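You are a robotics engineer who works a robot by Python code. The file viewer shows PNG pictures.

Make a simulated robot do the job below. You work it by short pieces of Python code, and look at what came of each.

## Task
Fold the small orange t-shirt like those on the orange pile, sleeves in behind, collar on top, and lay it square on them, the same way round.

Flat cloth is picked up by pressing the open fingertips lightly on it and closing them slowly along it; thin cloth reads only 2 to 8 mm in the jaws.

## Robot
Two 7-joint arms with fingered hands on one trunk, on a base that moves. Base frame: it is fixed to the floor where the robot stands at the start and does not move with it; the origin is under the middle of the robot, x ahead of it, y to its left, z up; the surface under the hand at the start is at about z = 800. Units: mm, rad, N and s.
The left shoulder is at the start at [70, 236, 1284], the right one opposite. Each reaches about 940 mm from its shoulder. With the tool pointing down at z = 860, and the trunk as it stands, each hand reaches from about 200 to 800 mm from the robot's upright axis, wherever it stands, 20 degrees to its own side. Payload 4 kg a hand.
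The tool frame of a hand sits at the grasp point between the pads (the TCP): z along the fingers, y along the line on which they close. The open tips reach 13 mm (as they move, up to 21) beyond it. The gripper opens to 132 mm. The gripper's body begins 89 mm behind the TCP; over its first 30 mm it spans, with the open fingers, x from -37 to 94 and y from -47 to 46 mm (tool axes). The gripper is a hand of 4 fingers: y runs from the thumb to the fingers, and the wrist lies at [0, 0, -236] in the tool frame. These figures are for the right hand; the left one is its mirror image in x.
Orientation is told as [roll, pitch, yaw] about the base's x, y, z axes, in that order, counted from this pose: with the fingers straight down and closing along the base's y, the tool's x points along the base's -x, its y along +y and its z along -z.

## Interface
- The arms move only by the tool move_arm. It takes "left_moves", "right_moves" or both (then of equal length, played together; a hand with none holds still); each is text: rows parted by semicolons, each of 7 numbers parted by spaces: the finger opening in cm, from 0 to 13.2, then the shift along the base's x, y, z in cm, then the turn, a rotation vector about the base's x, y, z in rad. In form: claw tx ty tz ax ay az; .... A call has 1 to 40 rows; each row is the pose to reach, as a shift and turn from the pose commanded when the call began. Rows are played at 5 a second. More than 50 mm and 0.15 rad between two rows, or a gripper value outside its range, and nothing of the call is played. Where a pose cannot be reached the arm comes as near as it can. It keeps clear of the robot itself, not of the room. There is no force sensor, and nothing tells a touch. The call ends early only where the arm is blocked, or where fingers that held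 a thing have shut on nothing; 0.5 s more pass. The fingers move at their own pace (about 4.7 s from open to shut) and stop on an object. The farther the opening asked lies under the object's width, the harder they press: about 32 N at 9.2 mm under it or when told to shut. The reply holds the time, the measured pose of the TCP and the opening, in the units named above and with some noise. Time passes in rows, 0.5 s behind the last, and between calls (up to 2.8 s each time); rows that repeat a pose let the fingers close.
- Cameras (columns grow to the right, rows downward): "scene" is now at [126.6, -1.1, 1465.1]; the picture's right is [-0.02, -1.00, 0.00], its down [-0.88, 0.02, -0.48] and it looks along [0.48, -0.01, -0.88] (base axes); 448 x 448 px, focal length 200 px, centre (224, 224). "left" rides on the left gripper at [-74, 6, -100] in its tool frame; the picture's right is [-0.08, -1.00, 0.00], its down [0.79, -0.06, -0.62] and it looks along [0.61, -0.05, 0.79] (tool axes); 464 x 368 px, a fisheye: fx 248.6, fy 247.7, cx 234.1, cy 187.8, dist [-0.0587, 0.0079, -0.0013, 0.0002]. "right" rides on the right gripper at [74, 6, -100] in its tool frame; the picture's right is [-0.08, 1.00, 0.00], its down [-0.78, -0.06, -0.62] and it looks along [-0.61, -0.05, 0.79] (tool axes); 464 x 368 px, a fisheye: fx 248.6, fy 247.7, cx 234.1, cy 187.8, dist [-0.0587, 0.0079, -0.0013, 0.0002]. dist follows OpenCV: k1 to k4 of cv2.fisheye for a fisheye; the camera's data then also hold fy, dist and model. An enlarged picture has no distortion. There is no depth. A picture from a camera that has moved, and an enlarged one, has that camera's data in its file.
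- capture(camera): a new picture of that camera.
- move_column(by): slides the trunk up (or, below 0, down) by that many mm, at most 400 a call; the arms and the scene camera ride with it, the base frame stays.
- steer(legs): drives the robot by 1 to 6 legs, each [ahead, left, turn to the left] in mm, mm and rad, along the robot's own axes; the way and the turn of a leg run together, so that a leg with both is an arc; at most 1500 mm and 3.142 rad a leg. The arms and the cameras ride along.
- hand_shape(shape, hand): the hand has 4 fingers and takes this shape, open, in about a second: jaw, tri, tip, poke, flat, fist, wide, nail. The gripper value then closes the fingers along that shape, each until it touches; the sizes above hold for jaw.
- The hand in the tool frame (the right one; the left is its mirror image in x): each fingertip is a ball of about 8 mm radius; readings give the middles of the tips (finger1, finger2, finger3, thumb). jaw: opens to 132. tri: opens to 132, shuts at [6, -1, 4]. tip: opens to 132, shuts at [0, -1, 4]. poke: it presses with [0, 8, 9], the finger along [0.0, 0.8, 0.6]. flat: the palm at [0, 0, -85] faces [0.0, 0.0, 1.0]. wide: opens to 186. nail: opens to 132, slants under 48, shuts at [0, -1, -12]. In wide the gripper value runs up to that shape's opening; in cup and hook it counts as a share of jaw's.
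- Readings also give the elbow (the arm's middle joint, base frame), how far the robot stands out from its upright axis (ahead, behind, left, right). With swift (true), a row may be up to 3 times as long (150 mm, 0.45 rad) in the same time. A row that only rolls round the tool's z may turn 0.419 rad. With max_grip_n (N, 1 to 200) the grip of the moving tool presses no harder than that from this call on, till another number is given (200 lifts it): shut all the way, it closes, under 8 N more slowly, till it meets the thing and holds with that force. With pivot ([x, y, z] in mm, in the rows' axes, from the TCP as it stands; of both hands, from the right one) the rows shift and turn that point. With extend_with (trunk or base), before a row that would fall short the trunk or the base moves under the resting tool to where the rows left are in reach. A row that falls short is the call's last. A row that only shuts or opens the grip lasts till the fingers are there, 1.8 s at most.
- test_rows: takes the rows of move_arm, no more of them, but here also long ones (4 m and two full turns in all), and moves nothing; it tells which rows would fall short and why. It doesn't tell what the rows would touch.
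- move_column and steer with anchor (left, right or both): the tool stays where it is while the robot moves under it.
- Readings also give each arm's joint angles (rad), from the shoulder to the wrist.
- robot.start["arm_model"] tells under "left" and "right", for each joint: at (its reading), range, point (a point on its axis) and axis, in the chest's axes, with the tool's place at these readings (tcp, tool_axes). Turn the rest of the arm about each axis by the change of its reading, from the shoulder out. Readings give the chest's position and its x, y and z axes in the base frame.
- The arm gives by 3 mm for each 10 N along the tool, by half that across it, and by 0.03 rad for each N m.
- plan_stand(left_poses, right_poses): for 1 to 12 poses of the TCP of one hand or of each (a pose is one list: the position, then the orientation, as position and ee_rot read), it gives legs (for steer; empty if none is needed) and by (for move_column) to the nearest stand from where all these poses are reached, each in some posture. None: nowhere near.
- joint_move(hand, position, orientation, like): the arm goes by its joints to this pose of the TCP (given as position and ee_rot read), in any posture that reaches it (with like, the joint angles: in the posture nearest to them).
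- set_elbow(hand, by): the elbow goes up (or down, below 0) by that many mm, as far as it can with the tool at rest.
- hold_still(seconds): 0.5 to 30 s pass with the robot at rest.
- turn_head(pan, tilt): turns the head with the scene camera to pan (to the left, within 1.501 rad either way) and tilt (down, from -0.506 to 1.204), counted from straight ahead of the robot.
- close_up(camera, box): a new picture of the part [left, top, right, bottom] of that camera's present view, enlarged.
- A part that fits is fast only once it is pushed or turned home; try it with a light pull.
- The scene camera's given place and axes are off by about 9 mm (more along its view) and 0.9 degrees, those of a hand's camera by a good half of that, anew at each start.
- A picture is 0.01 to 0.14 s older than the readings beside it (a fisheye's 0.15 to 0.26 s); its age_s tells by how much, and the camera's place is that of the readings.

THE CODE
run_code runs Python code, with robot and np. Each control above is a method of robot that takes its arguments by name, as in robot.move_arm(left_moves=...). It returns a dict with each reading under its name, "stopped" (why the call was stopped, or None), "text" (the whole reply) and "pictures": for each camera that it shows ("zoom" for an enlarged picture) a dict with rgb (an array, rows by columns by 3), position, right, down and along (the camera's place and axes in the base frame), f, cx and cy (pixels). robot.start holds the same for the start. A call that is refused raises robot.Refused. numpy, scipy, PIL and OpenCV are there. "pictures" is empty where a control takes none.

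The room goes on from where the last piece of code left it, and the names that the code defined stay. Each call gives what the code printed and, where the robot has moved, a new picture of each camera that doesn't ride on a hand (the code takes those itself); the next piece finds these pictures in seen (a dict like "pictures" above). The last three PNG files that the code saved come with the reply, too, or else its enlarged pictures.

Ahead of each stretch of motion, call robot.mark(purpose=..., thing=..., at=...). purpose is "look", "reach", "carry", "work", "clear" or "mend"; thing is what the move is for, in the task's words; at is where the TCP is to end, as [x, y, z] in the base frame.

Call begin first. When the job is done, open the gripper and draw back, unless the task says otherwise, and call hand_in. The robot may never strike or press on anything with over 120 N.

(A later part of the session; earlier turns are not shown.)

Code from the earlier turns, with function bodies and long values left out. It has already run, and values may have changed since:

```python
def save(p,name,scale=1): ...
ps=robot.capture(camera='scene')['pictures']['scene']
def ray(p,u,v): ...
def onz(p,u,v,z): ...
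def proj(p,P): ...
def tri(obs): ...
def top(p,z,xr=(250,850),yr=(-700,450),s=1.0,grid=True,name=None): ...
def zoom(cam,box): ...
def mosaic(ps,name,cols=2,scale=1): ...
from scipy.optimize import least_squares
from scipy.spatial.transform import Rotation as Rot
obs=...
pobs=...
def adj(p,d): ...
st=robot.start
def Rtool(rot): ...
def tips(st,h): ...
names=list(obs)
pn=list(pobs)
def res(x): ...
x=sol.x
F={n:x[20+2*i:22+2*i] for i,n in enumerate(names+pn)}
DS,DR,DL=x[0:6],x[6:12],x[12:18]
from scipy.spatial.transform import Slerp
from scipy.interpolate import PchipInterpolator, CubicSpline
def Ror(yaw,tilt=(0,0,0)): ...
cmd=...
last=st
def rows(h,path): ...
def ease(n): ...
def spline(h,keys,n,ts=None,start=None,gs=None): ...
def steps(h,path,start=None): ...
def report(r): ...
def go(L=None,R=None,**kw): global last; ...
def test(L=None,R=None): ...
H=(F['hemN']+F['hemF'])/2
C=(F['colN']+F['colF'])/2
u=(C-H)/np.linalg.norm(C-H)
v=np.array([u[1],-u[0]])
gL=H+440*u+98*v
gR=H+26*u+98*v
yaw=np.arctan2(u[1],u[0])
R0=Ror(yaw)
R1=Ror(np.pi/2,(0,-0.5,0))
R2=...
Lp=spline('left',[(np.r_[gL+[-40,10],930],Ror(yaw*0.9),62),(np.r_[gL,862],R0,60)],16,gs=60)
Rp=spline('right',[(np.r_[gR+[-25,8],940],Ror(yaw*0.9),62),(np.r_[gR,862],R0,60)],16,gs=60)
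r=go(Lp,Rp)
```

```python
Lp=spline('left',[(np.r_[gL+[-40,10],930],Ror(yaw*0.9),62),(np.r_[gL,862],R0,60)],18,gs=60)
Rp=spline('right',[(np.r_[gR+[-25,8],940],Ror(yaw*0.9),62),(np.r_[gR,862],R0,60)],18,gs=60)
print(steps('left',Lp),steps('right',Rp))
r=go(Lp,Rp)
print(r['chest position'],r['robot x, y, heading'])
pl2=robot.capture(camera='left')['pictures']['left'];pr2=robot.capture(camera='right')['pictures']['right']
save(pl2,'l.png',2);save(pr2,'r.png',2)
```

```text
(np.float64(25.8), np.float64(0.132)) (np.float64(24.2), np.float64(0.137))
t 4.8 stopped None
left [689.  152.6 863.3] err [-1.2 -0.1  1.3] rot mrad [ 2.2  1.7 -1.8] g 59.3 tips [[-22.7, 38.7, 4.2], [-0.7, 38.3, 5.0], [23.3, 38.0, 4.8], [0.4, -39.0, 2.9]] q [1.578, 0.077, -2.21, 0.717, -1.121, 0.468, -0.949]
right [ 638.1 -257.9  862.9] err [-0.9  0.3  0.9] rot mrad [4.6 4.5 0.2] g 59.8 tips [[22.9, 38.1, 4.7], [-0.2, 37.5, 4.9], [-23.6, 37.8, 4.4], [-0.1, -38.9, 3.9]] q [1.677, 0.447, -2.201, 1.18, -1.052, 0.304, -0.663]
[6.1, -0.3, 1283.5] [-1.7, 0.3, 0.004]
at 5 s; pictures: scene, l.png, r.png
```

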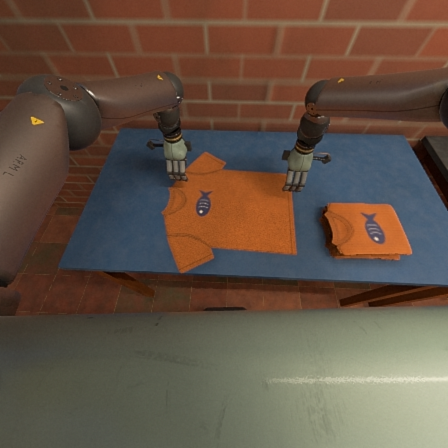

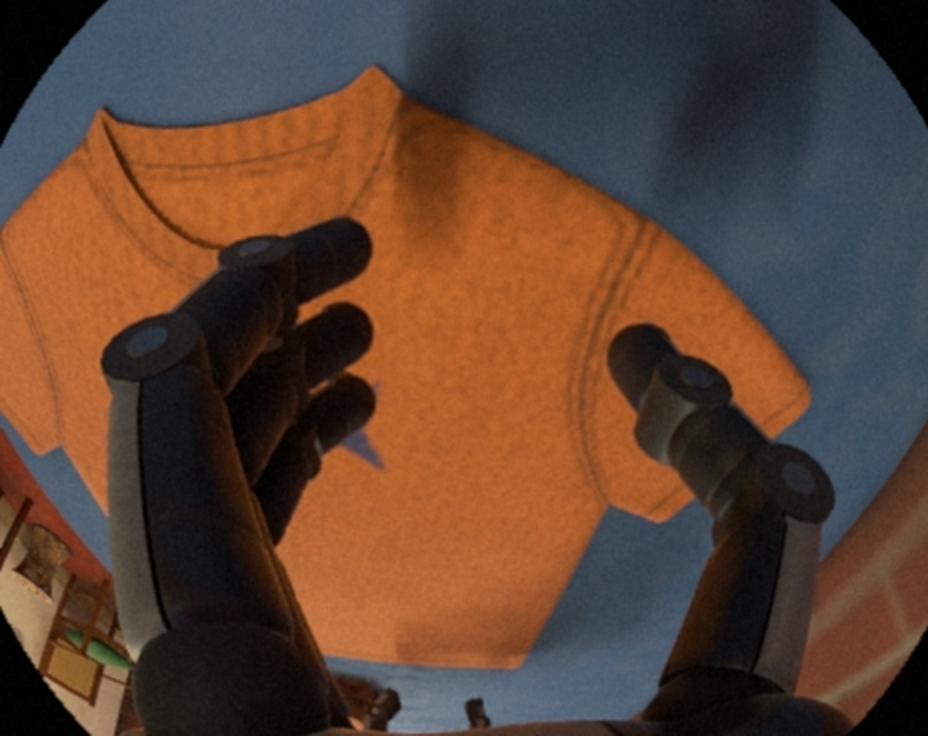

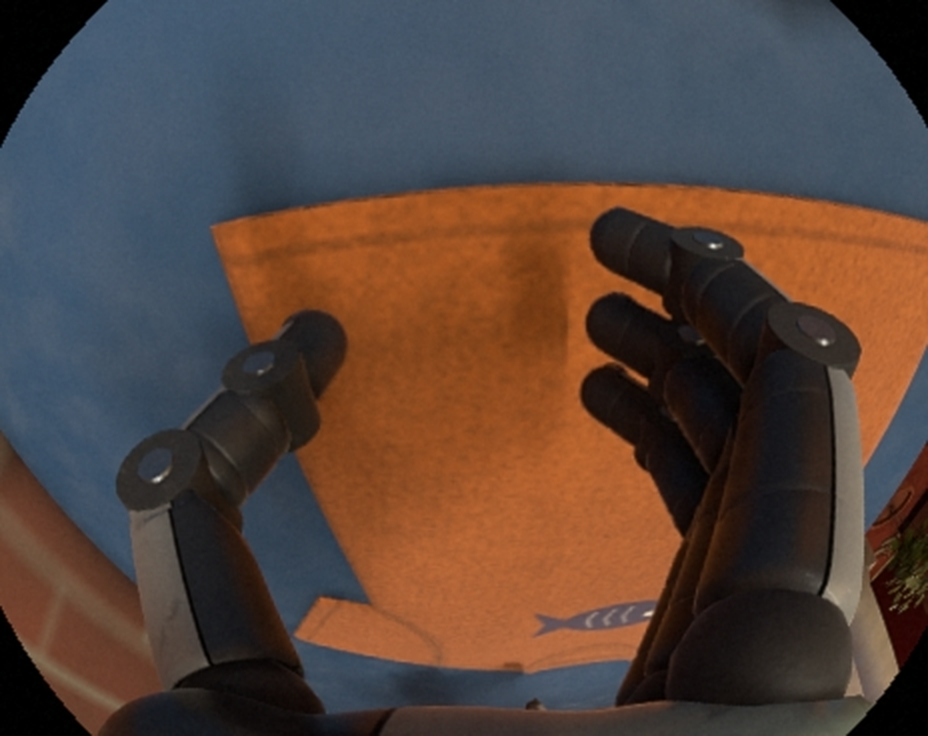

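```python
def adjc(p,d,e=np.zeros(3)):
    B=np.stack([p['right'],p['down'],p['along']],1)
    q=adj(p,np.r_[B@d[:3]+e,B@d[3:]]); return q
obs2={k:[(c_,c_+'0',p,u_,v_) for c_,p,u_,v_ in o] for k,o in {**obs,**pobs}.items()}
for n,(u_,v_) in dict(colN=(103,108),colF=(375,66),seamF=(647,219),outF=(812,392),undF=(657,522),pitF=(609,505),hemF=(521,668),tail2=(384,468),tail1=(380,381),pitN=(62,445),undN=(42,455)).items():
    if n!='outF': obs2[n].append(('l','l1',pl2,u_/2,v_/2))
for n,(u_,v_) in dict(hemF=(211,227),pitF=(369,604),undF=(321,597),outF=(294,636),tail2=(532,614),tail1=(534,637)).items():
    obs2[n].append(('r','r1',pr2,u_/2,v_/2))
poses=['r0','l0','r1','l1']
def res2(x):
    D={'s':x[0:6],'r':x[6:12],'l':x[12:18]};r=[]
    for k,s in [('s',1),('r',.6),('l',.6)]:
        r+=list(D[k][:3]/(np.array([5,5,8])*s))+list(D[k][3:]/(0.010*s))
    r.append((x[18]-802)/10)
    E={k:x[-12+3*i:][:3] for i,k in enumerate(poses)};E['s0']=np.zeros(3)
    r+=list(x[-12:]/2.5)+list((E['r0']-E['r1'])/2)+list((E['l0']-E['l1'])/2)
    for i,n in enumerate(names+pn):
        P=np.r_[x[20+2*i:22+2*i],x[18] if n in obs else x[19]]
        for k,ps_,p,u_,v_ in obs2[n]:
            q=adjc(p,D[k],E[ps_]); d=ray(q,u_,v_); w=np.linalg.norm(P-q['position'])
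            r+=list(np.cross(P-q['position'],d)/((0.5+w*0.0015)*(1.0 if n in obs else 2.0)))
    return np.array(r)
x0=np.r_[np.zeros(18),x[18:20],np.concatenate([F[n] for n in names+pn]),np.zeros(12)]
sol=least_squares(res2,x0,loss='soft_l1');x2=sol.x
cov=np.linalg.inv(sol.jac.T@sol.jac)
print('cost',sol.cost,'z',x2[18:20],np.sqrt(np.diag(cov))[18:20])
for i in range(3): print(x2[6*i:6*i+3],np.degrees(x2[6*i+3:6*i+6]))
print(x2[-12:].reshape(4,3))
F={n:x2[20+2*i:22+2*i] for i,n in enumerate(names+pn)}
for n in F: print(n,F[n])
CAL={'scene':x2[0:6],'right':x2[6:12],'left':x2[12:18]}
for h,p,r_ in [('left',pl2,r),('right',pr2,r)]:
    for T in tips(r_,h): print(h,np.array(proj(p,T))*2,np.array(proj(adjc(p,CAL[h]),T))*2)
```

```text
cost 26.067323212462735 z [804.7 853.7] [3.8 5.1]
[0.4 2.2 9.3] [-0.2 -0.4  0.4]
[-0.5  1.1  4.1] [-0.2  0.3 -0.4]
[-4.2  4.7  1.2] [ 0.  -0.1 -0.6]
[[-1.1 -2.5 -0.3]
 [ 1.3  3.9 -1. ]
 [-2.2 -1.   0.1]
 [ 2.2  0.7  2.5]]
hemN [ 362.5 -248.6]
hemF [ 723.7 -292.4]
pitN [395.7  43.4]
undN [357.   31.6]
outN [307.2 137.9]
seamN [443.3 201.1]
colN [544.6 234.9]
colF [659.6 221.6]
eye [543.3  82.5]
tail1 [646.6  94.1]
tail2 [640.5  37.4]
undF [794.2 -19.5]
outF [867.6  71.7]
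pitF [760.2  -1. ]
seamF [751.  164.9]
peye [ 390.4 -500.2]
ptail1 [ 493.4 -482.7]
ptail2 [ 489.8 -539.7]
pcolN [ 383.5 -351.4]
pcolF [ 490.9 -357.5]
pshN [ 339.2 -380.8]
pshF [ 535.8 -389.2]
pfoldN [ 335. -588.]
pfoldF [ 522.  -600.5]
left [312.3 266. ] [330.4 243.7]
left [321.6 340. ] [337.  320.2]
left [330.9 408.5] [343.8 391.6]
left [612.6 366.4] [629.2 350.7]
right [617.1 261.1] [622.4 252.1]
right [607.9 340.2] [611.9 334. ]
right [601.6 407.7] [604.5 403.7]
right [320.7 360.2] [315.8 352.5]
at 5 s; pictures: none, as the robot has not moved
```

```python
H=(F['hemN']+F['hemF'])/2; C=(F['colN']+F['colF'])/2
u=(C-H)/np.linalg.norm(C-H); v=np.array([u[1],-u[0]])
gL=np.array([691.,156.]);gR=np.array([645.5,-255.])
Lp=spline('left',[(np.r_[gL,832],R0,60),(np.r_[gL,815],R0,60)],7)
Rp=spline('right',[(np.r_[gR,832],R0,60),(np.r_[gR,815],R0,60)],7)
r=go(Lp,Rp)
def cap2(scale=2):
    a=robot.capture(camera='left')['pictures']['left'];b=robot.capture(camera='right')['pictures']['right']
    save(a,'l.png',scale);save(b,'r.png',scale);return a,b
pl3,pr3=cap2()
```

```text
t 6.5 stopped None
left [690.8 156.3 815.2] err [-0.2  0.3  0.2] rot mrad [ 2.5  3.7 -1.8] g 59.3 tips [[-22.7, 38.7, 4.2], [-0.7, 38.3, 5.0], [23.3, 38.0, 4.8], [0.4, -39.0, 2.9]] q [1.466, 0.005, -2.293, 0.545, -1.047, 0.532, -0.972]
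right [ 644.5 -255.3  817.4] err [-1.  -0.3  2.4] rot mrad [ 2.6  4.7 -1.8] g 60.0 tips [[22.9, 38.1, 4.7], [-0.2, 37.5, 4.9], [-23.6, 37.8, 4.4], [-0.1, -38.9, 3.9]] q [1.555, 0.398, -2.161, 1.038, -1.035, 0.279, -0.726]
at 7 s; pictures: scene, l.png, r.png
```

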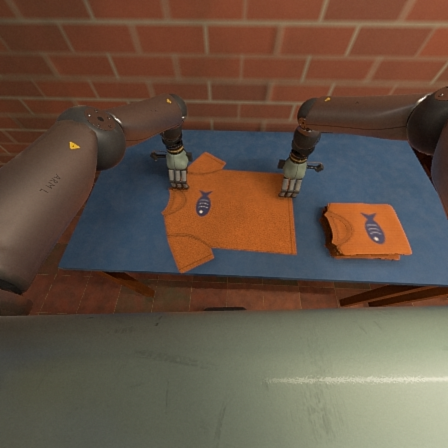

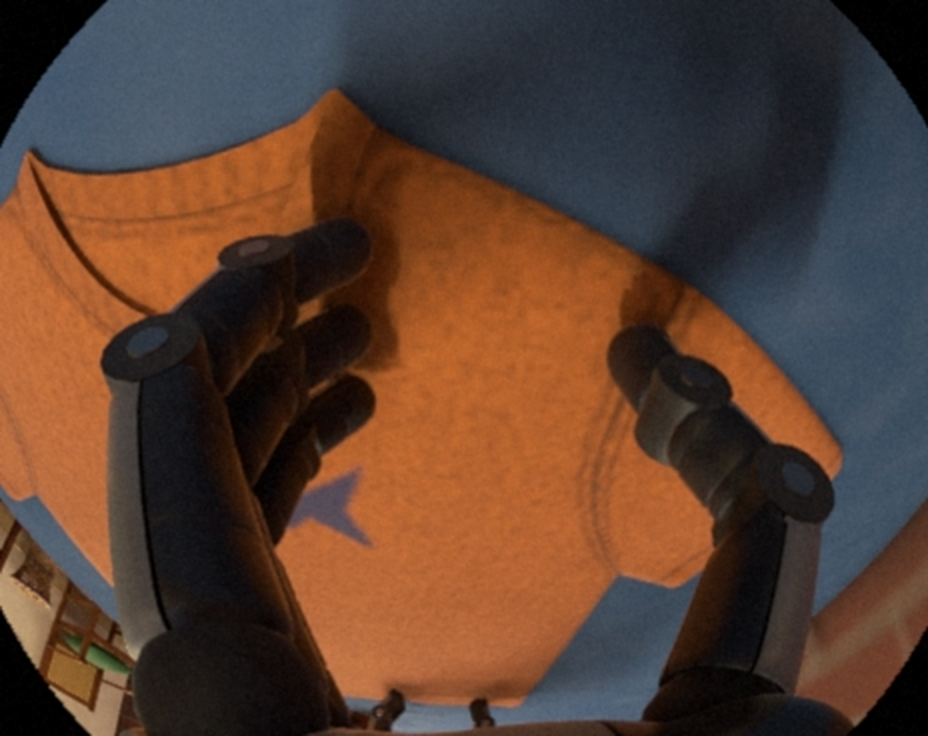

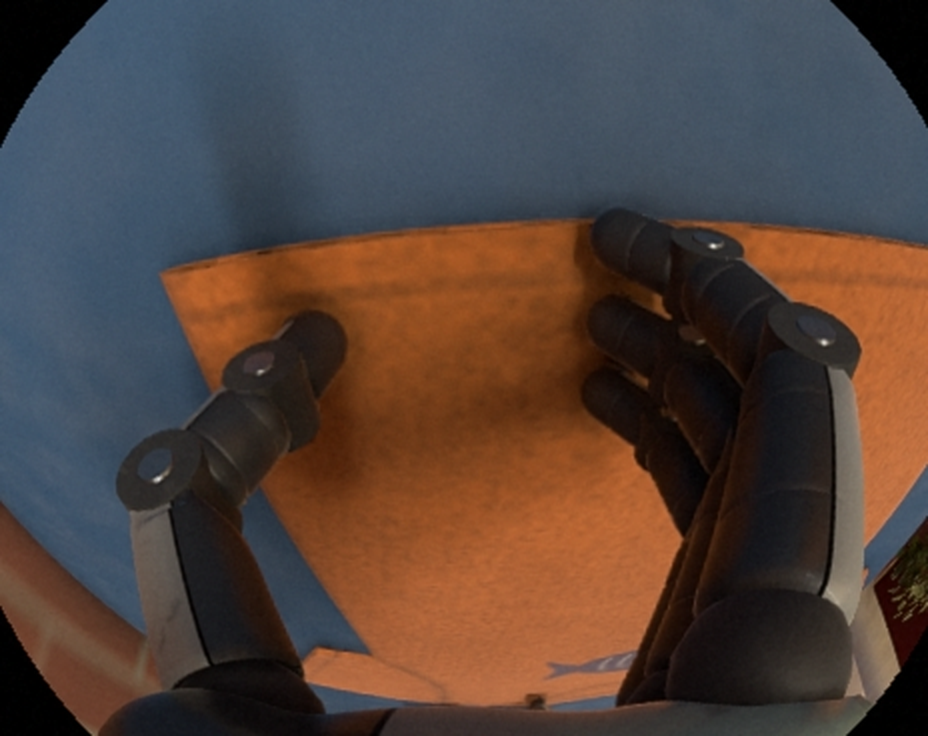

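```python
Lp=spline('left',[(np.r_[gL,809.5],R0,60)],3)
Rp=spline('right',[(np.r_[gR,813.5],R0,60)],3)
r=go(Lp,Rp)
```

```text
t 7.4 stopped None
left [690.2 156.1 810.3] err [-0.8  0.1  0.8] rot mrad [ 2.5  3.7 -3.8] g 59.3 tips [[-22.7, 38.7, 4.2], [-0.7, 38.3, 5.0], [23.3, 38.0, 4.8], [0.4, -39.0, 2.9]] q [1.454, -0.005, -2.307, 0.525, -1.038, 0.543, -0.97]
right [ 644.6 -255.   817.2] err [-0.9  0.   3.7] rot mrad [ 2.9  6.7 -1.8] g 60.3 tips [[22.9, 38.1, 4.7], [-0.2, 37.5, 4.9], [-23.6, 37.8, 4.4], [0.3, -40.8, 4.0]] q [1.553, 0.394, -2.161, 1.031, -1.037, 0.283, -0.728]
at 7 s; pictures: scene
```

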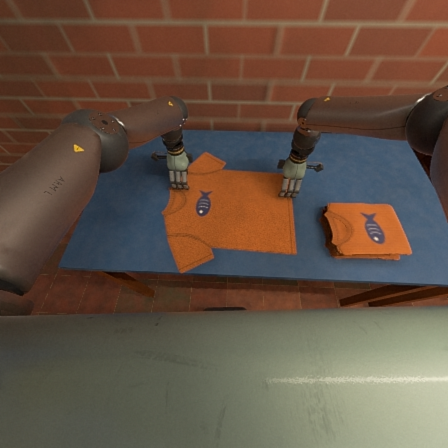

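```python
r=go(spline('left',[(np.r_[gL,806.3],R0,60)],2),None)
pl3,pr3=cap2()
```

```text
t 8.7 stopped None
left [689.9 156.6 810.3] err [-1.1  0.6  4. ] rot mrad [ 2.6  4.7 -1.8] g 59.1 tips [[-22.6, 37.8, 5.7], [-0.2, 37.7, 5.5], [23.5, 37.6, 6.1], [0.4, -39.0, 2.9]] q [1.45, -0.01, -2.318, 0.511, -1.037, 0.557, -0.97]
right [ 644.2 -255.   817.2] err [-1.3  0.   3.7] rot mrad [ 3.1  8.7 -1.8] g 60.0 tips [[22.9, 38.1, 4.7], [-0.2, 37.5, 4.9], [-23.6, 37.8, 6.1], [0.3, -40.8, 4.0]] q [1.552, 0.391, -2.162, 1.026, -1.037, 0.284, -0.73]
at 9 s; pictures: scene, l.png, r.png
```

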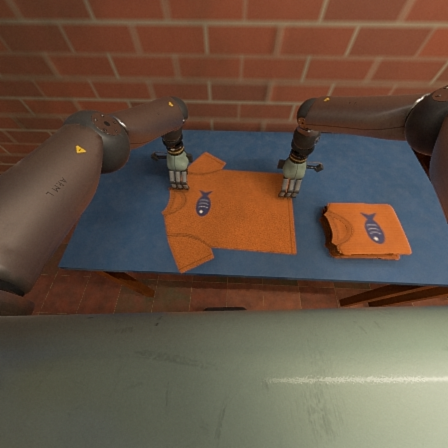

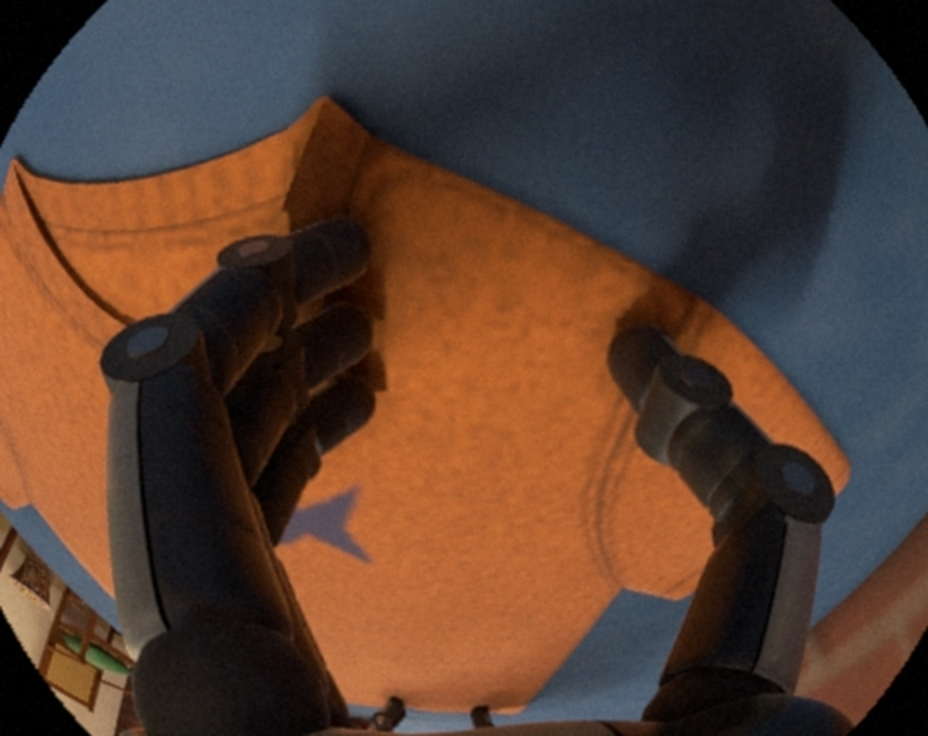

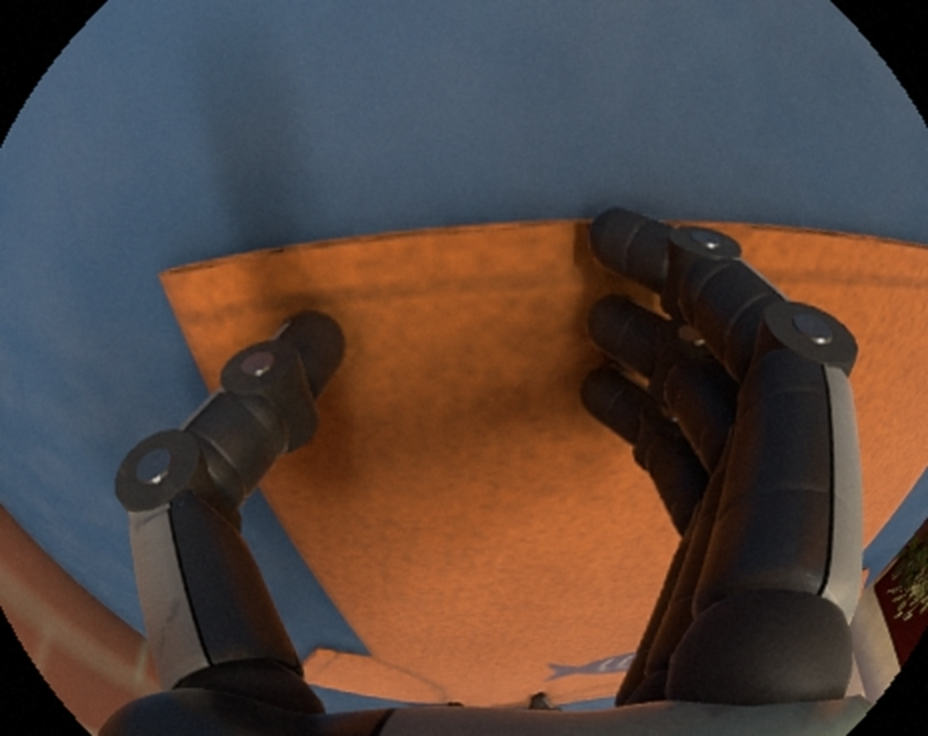

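```python
def closing(h,g1=0,n=14,hold=2,dz=0):
    c=cmd[h];return [(c['p']+[0,0,dz*min(1,(i+1)/n)],c['R'],c['g']+(g1-c['g'])*min(1,(i+1)/n)) for i in range(n+hold)]
r=go(closing('left'),closing('right'))
pl4,pr4=cap2()
save(zoom('scene',[150,130,310,290]),'z.png',2)
```

```text
t 16.5 stopped None
left [691.1 156.1 809.5] err [0.1 0.1 3.2] rot mrad [ 2.4  2.7 -3.8] g 6.2 tips [[-22.8, -3.0, -0.6], [-0.1, 13.7, 4.2], [23.3, 2.7, 1.5], [0.3, -4.1, -0.9]] q [1.447, -0.014, -2.323, 0.504, -1.031, 0.56, -0.97]
right [ 644.9 -254.8  817.2] err [-0.6  0.2  3.7] rot mrad [4.8 6.5 0.2] g 4.4 tips [[23.3, -5.0, -2.0], [-0.2, 15.0, 6.7], [-22.6, 0.8, 0.4], [0.2, -1.2, -0.8]] q [1.553, 0.394, -2.161, 1.03, -1.033, 0.284, -0.73]
at 17 s; pictures: scene, l.png, r.png, z.png
```

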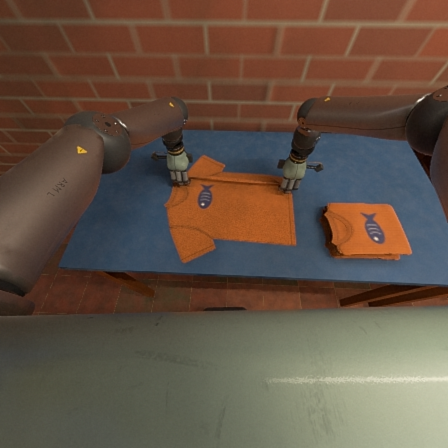

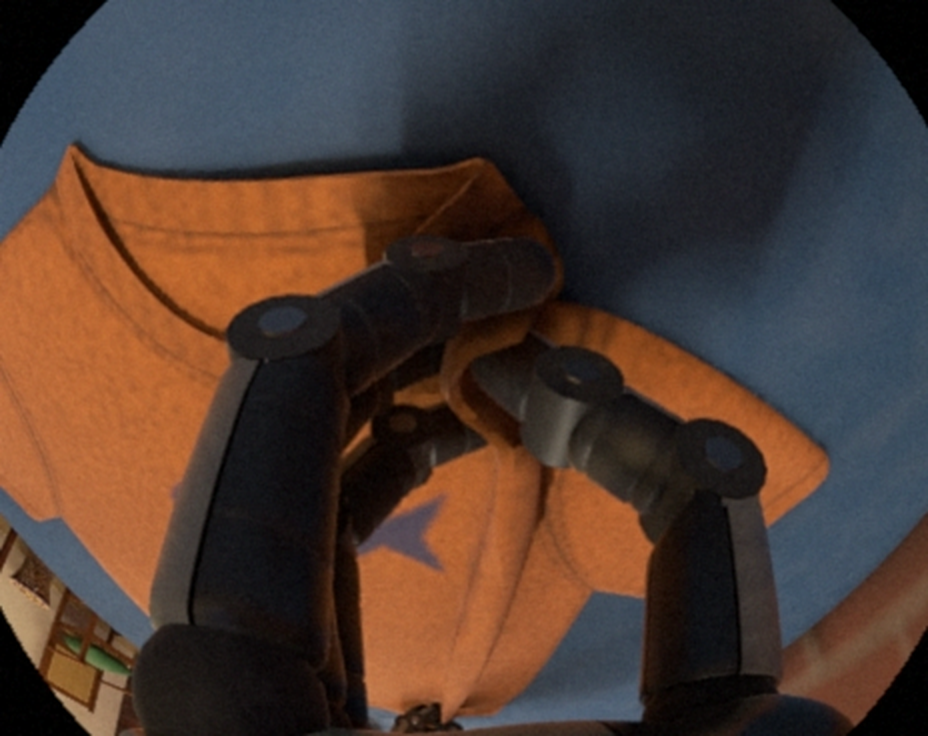

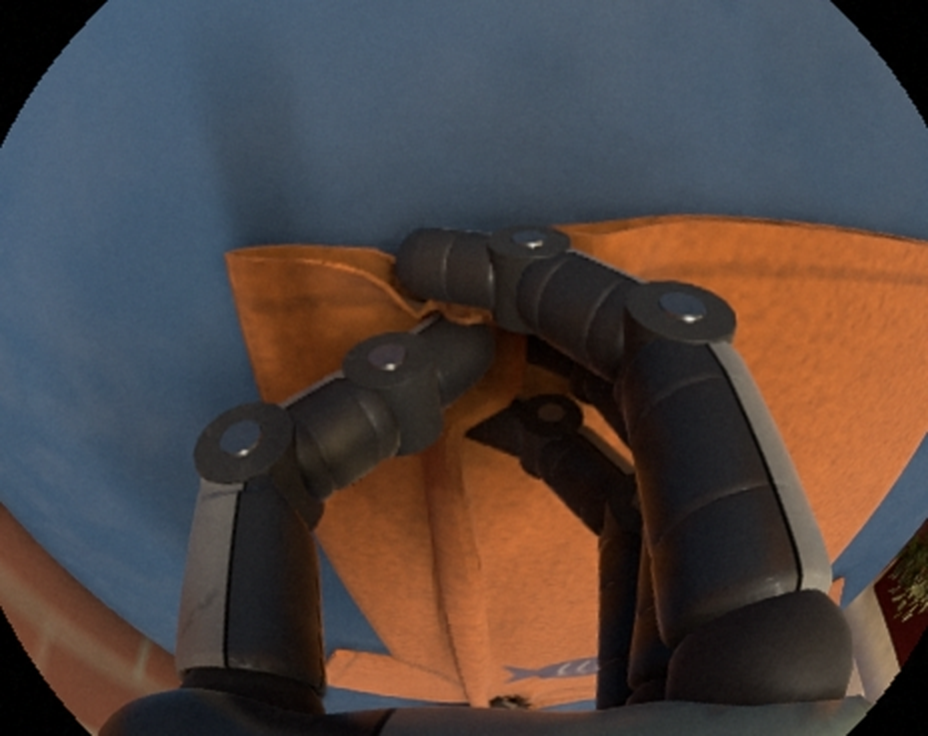

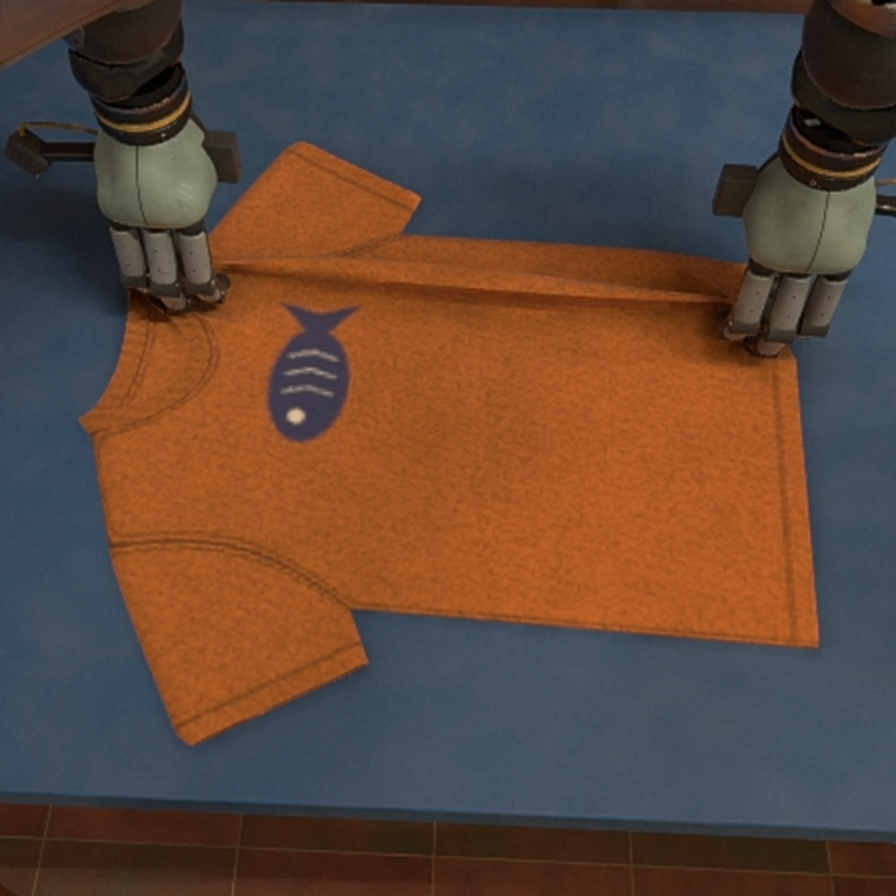

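```python
W=np.linalg.norm(gL-gR); ang0=np.arctan2(*(gL-gR)[::-1]); print(W,ang0,yaw)
dzL,dzR=-3.5,3.5   # reading offsets of the two hands at the table
def pair(m,ang,tilt,W,g=0,dy=0):
    d=np.array([np.cos(ang),np.sin(ang),0]); R=Rot.from_rotvec(-tilt*d)*Rot.from_euler('z',ang+dy)
    m=np.array(m,float)
    return (m+d*W/2+[0,0,dzL],R,g),(m-d*W/2+[0,0,dzR],R,g)
def both(keys,n,ts=None,gs=None):
    if ts is None:
        M=np.array([(cmd['left']['p']+cmd['right']['p'])/2]+[(k[0][0]+k[1][0])/2 for k in keys])
        d=np.r_[0,np.cumsum(np.linalg.norm(np.diff(M,axis=0),axis=1)+1e-3)];ts=d/d[-1]
    L=spline('left',[k[0] for k in keys],n,ts,gs=gs);R=spline('right',[k[1] for k in keys],n,ts,gs=gs)
    print(steps('left',L),steps('right',R));return L,R
robot.mark(purpose='work',thing='small orange t-shirt: lift by the fold line to turn it face down',at=[800.,237.,1225.])
dy=yaw-ang0
L,R=both([pair([668,-48,860],ang0,0,W,0,dy),pair([690,-20,1010],1.51,0.2,W+1,0,dy)],12)
r=go(L,R)
pl4,pr4=cap2()
save(zoom('scene',[130,90,330,290]),'z.png',2)
```

```text
413.5108825653806 1.4605396931279484 1.4468268375439206
(np.float64(23.5), np.float64(0.032)) (np.float64(23.8), np.float64(0.032))
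t 20.0 stopped None
left [ 700.2  187.6 1007.6] err [-2.4  0.7  1.1] rot mrad [ 2.7  5.8 -4.5] g 0.2 tips [[-22.8, -6.6, -2.4], [0.4, 15.9, 7.3], [23.5, 0.2, 1.5], [-0.3, 1.5, -1.7]] q [1.852, 0.382, -2.021, 1.201, -1.196, 0.227, -0.805]
right [ 676.5 -225.9 1015. ] err [-0.9  1.   1.5] rot mrad [ 4.6  4.6 -2.5] g 0.2 tips [[23.0, -7.8, -2.1], [-0.1, 17.3, 7.1], [-23.3, 0.6, 0.4], [0.4, 0.6, -2.1]] q [1.908, 0.501, -2.049, 1.354, -1.197, 0.199, -0.63]
at 21 s; pictures: scene, l.png, r.png, z.png
```

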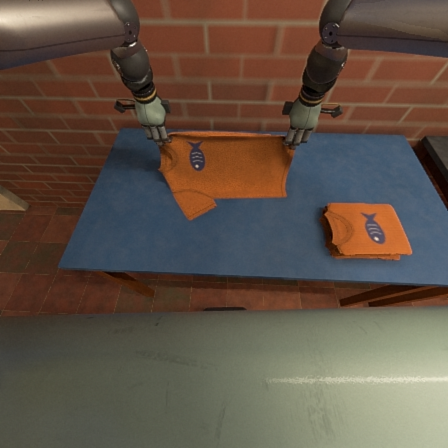

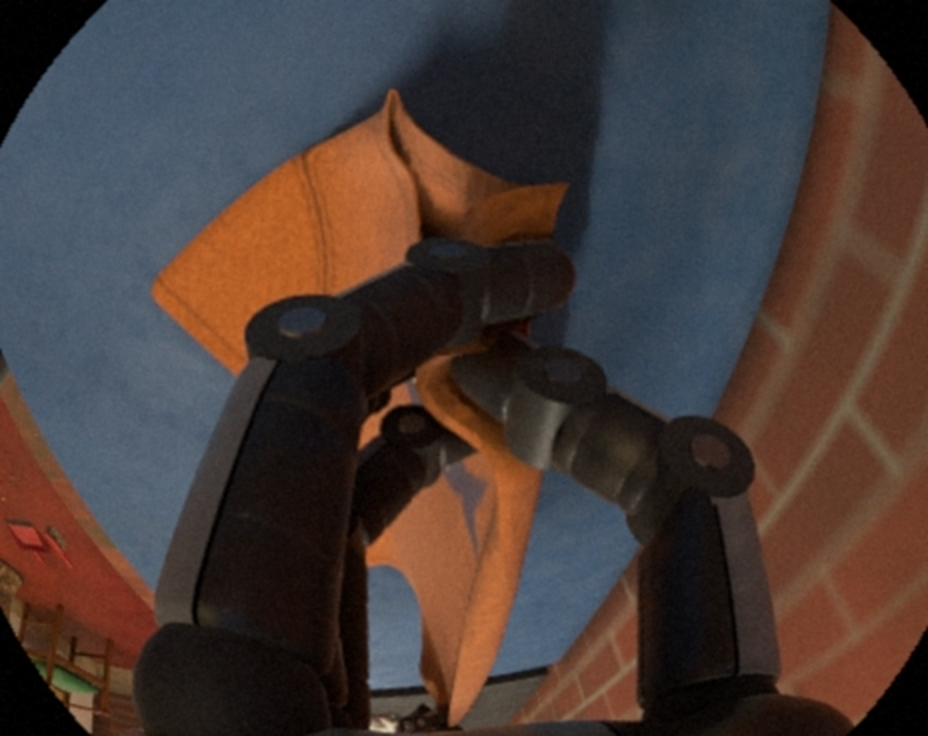

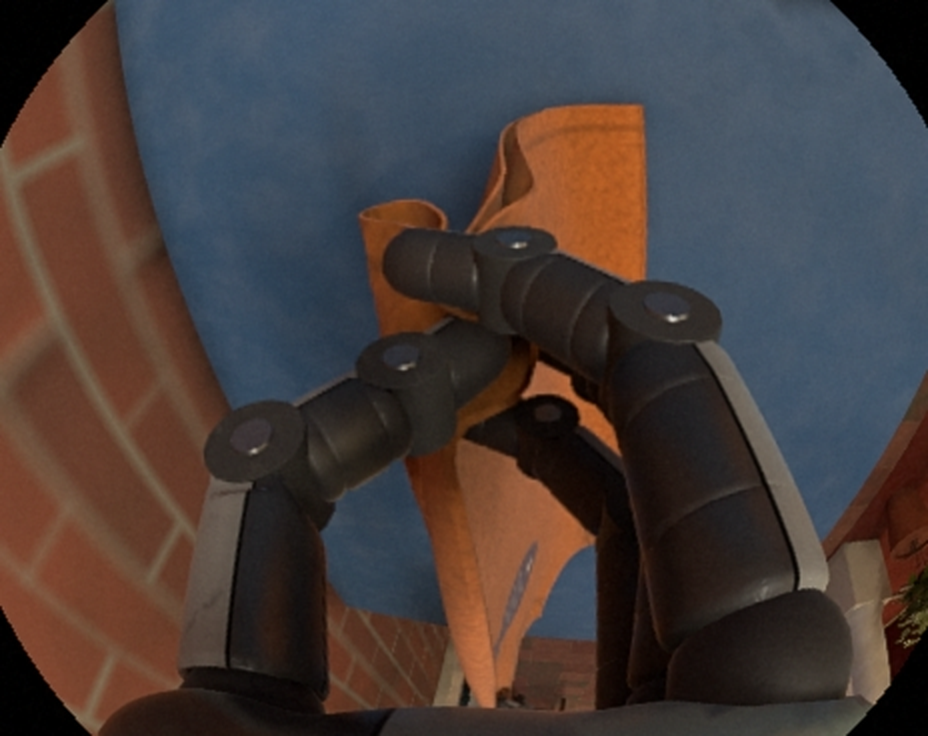

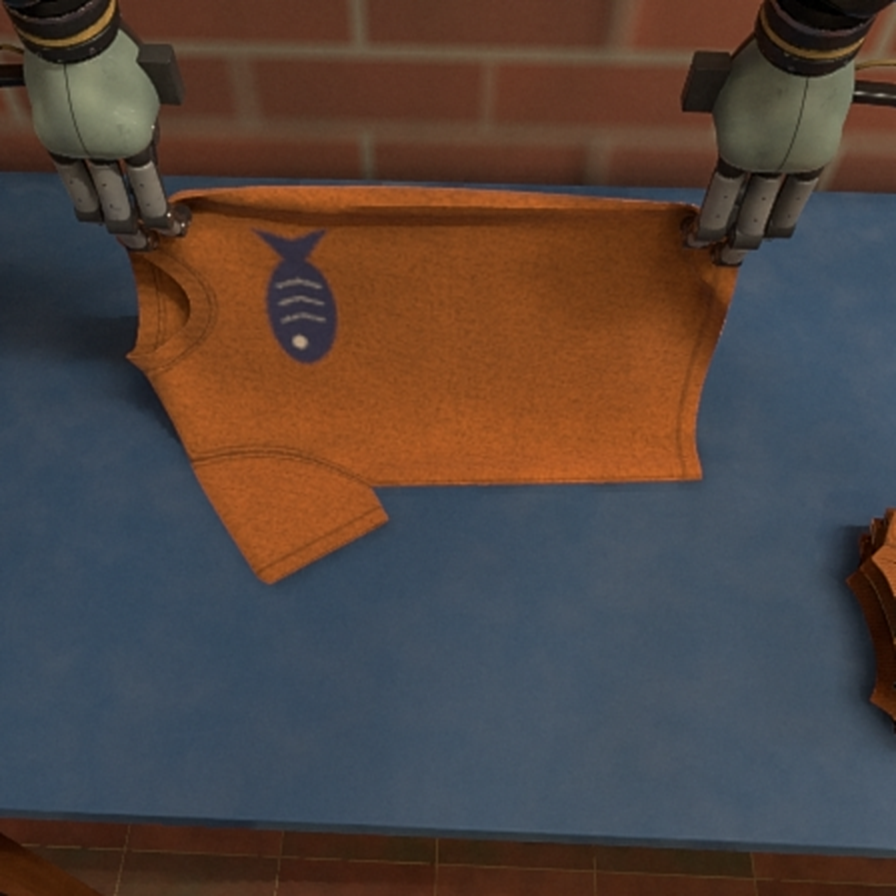

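```python
L,R=both([pair([745,15,1130],1.55,0.38,W+1,0,dy),pair([800,40,1200],np.pi/2,0.5,W+1,0,dy)],12)
r=go(L,R)
pl4,pr4=cap2()
save(zoom('scene',[130,30,330,230]),'z.png',2)
```

```text
(np.float64(25.6), np.float64(0.036)) (np.float64(27.0), np.float64(0.036))
t 23.4 stopped None
left [ 798.6  247.9 1197.5] err [-1.4  0.6  1. ] rot mrad [ 0.5  3.  -5.7] g 0.0 tips [[-22.8, -6.6, -2.4], [0.4, 15.9, 7.3], [23.5, 0.2, 1.5], [-0.3, 1.5, -1.7]] q [2.072, 0.358, -2.044, 0.916, -1.183, 0.281, -0.976]
right [ 799.8 -166.  1204.7] err [-0.2  1.3  1.2] rot mrad [ 0.5  4.  -0.7] g 0.2 tips [[23.0, -7.8, -2.1], [-0.1, 17.3, 7.1], [-23.3, 0.6, 0.4], [0.0, 2.7, -2.5]] q [2.066, 0.19, -2.039, 0.843, -1.206, 0.302, -0.848]
at 24 s; pictures: scene, l.png, r.png, z.png
```

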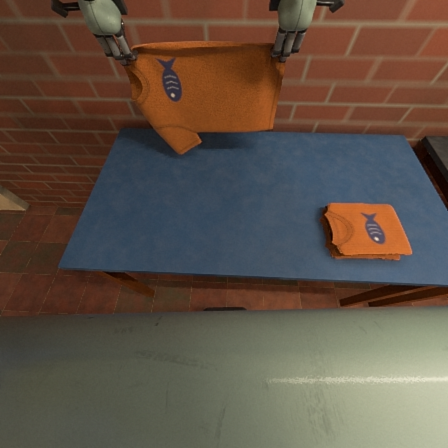

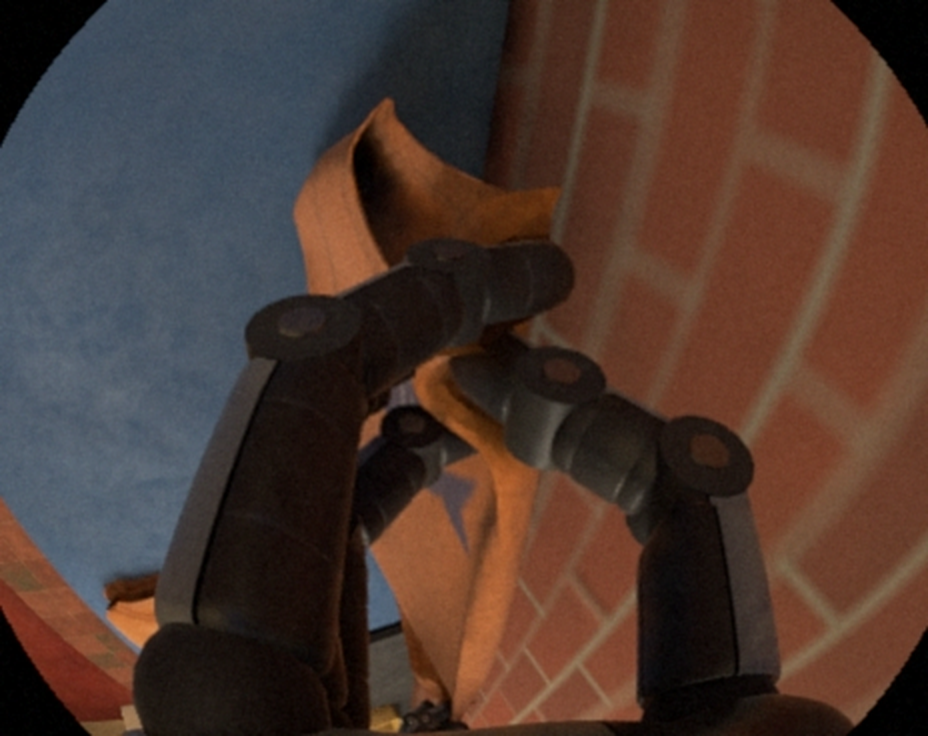

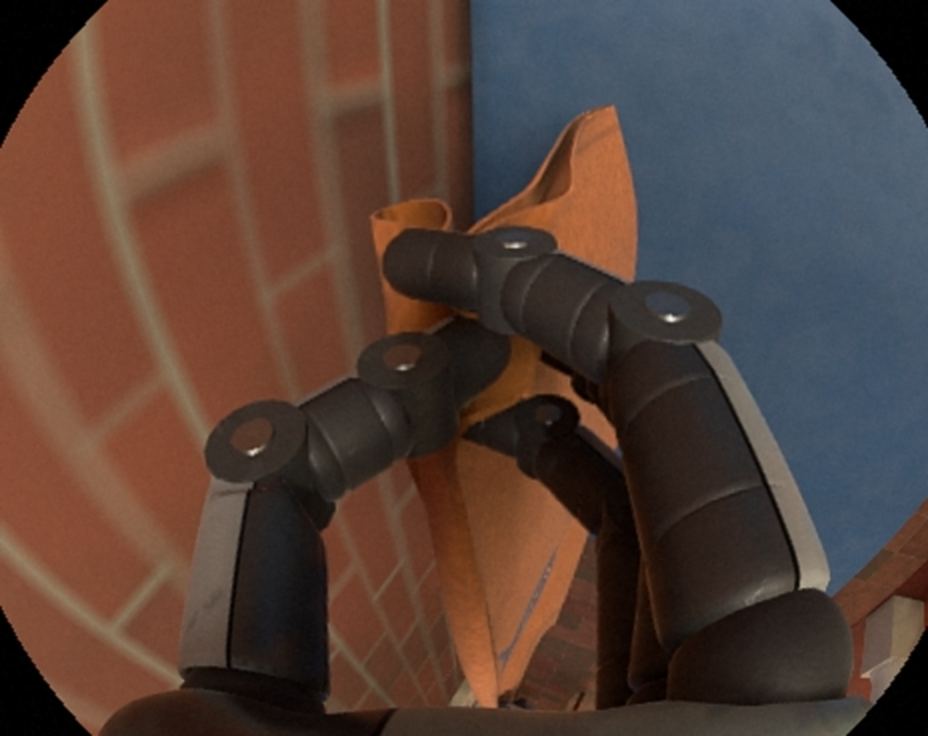

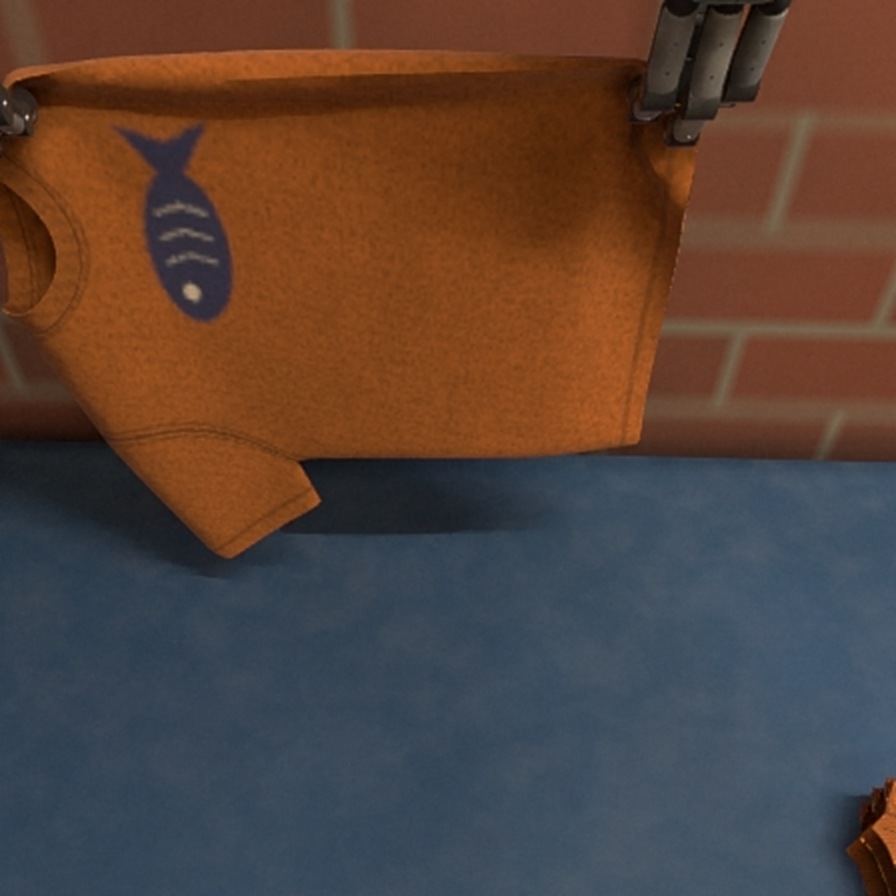

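```python
robot.mark(purpose='work',thing='small orange t-shirt: lay it face down with the first side folded in',at=[405.,247.,838.])
A=np.pi/2
L,R=both([pair([725,40,1160],A,0.5,W+1,0,dy),pair([600,40,1050],A,0.5,W+1,0,dy),pair([485,40,915],A,0.5,W+1,0,dy),pair([405,40,842],A,0.5,W+1,0,dy)],24)
r=go(L,R)
pl4,pr4=cap2()
save(zoom('scene',[110,110,310,310]),'z.png',2)
```

```text
(np.float64(31.2), np.float64(0.0)) (np.float64(31.2), np.float64(0.0))
t 29.4 stopped None
left [402.3 249.1 839.1] err [-2.7  1.8  0.6] rot mrad [5.5 2.9 7.3] g 0.0 tips [[-22.8, -6.6, -2.4], [0.4, 15.9, 7.3], [23.5, 0.2, 1.5], [-0.3, 1.5, -1.7]] q [1.44, 1.068, -2.164, 2.368, -0.757, -0.981, -0.623]
right [ 403.9 -166.6  847. ] err [-1.1  0.7  1.5] rot mrad [ 2.4 -3.1  3.2] g 0.2 tips [[23.0, -7.8, -2.1], [-0.1, 17.3, 7.1], [-23.3, 0.6, 0.4], [0.0, 2.7, -2.5]] q [1.543, 0.571, -2.218, 2.346, -1.152, -0.965, 0.154]
at 30 s; pictures: scene, l.png, r.png, z.png
```

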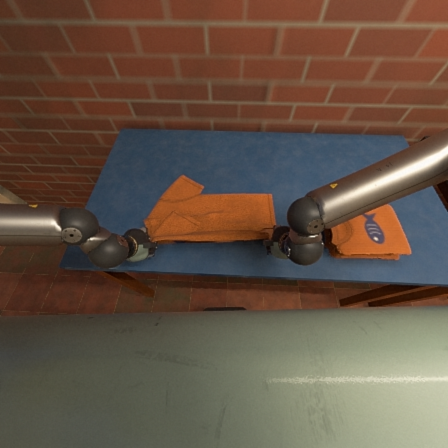

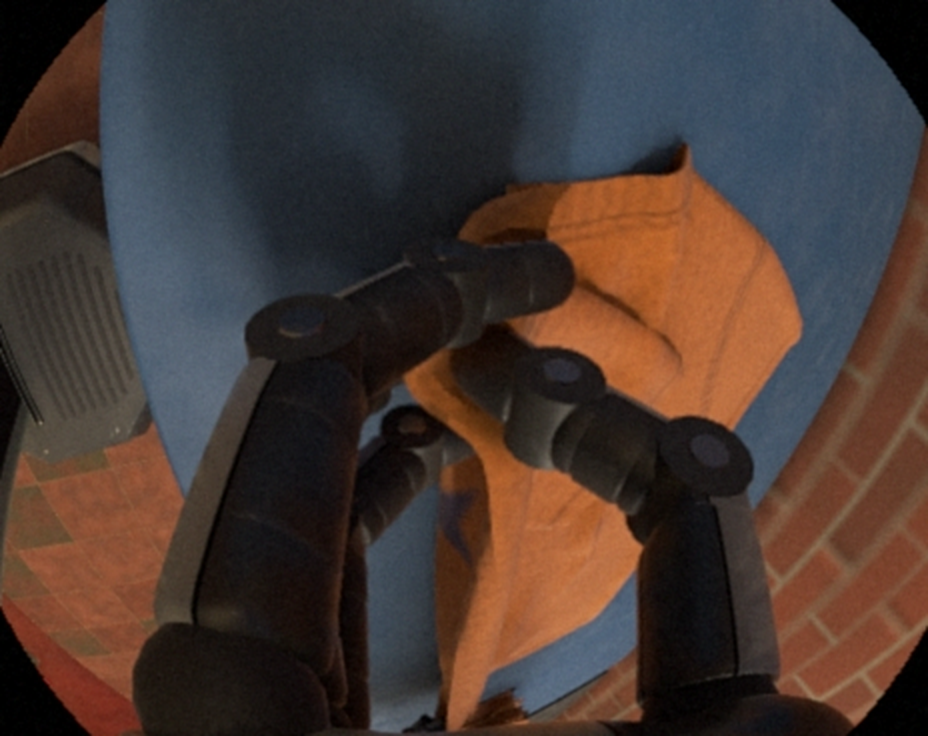

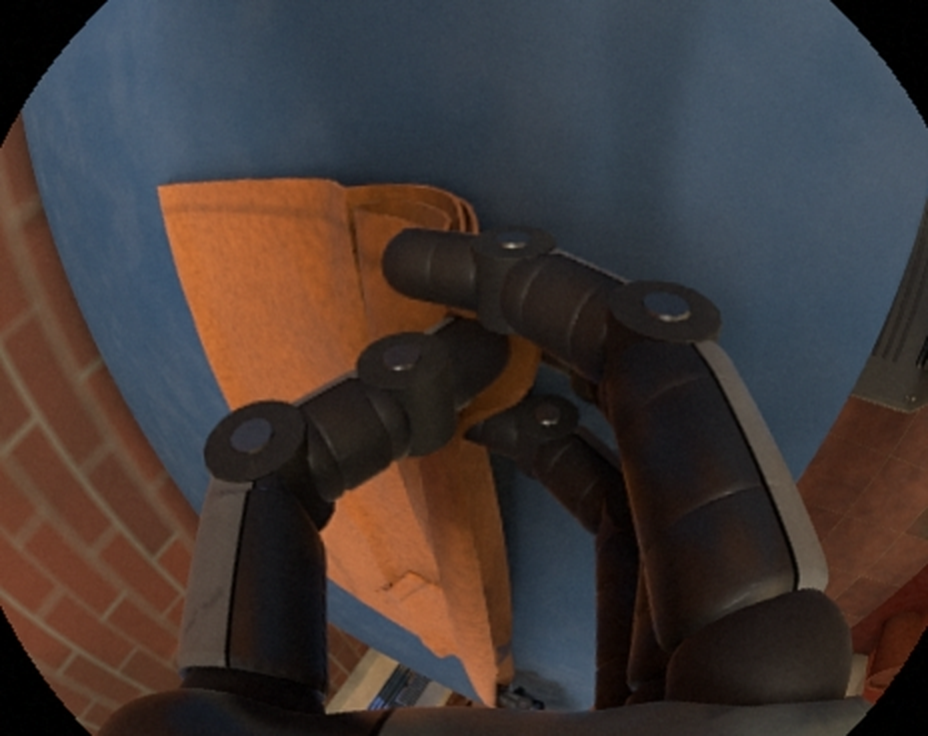

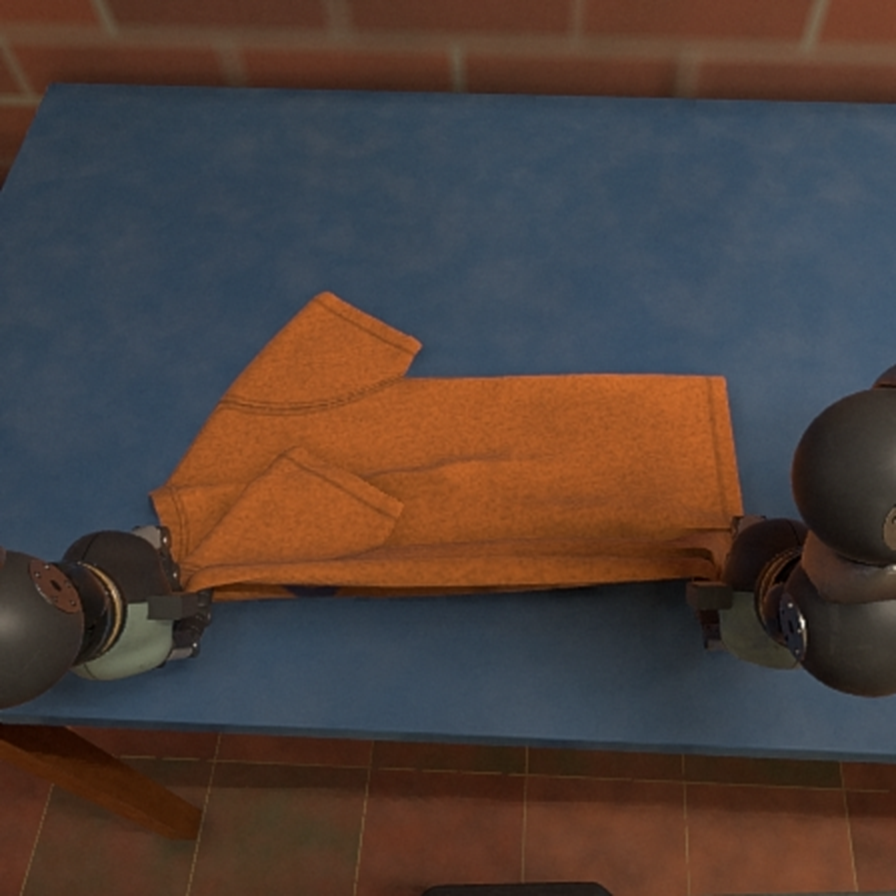

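```python
def cs(box=None):
    p=zoom('scene',box) if box else robot.capture(camera='scene')['pictures']['scene']
    return adjc(p,CAL['scene'])
ZT=804
top(cs([130,160,300,280]),ZT,(320,800),(-260,360),1.6,name='t1.png')
def intool(h,p,r_,u_,v_,xt):
    q=adjc(p,CAL[h]);Rt=Rtool(r_[h+'_ee_rot']);o=Rt.T@(q['position']-np.array(r_[h+'_position']));d=Rt.T@ray(q,u_,v_)
    return o+d*(xt-o[0])/d[0]
for nme,(u_,v_,xt) in dict(tip=(412,262,23),dj=(513,243,32),mj=(665,305,33),ttip=(480,352,0),tdj=(402,360,9),tmj=(251,436,10)).items():
    print(nme,intool('right',pr4,r,u_/2,v_/2,xt))
a=zoom('right',[150,60,330,240]);save(a,'a.png',2)
```

```text
tip [ 23.  -10.3   3.3]
dj [ 32.   11.4 -10.4]
mj [ 33.   32.4 -37.1]
ttip [ 0.   3.6 -1. ]
tdj [  9.  -12.5 -14.8]
tmj [ 10.  -39.6 -37.4]
at 30 s; pictures: t1.png, a.png
```

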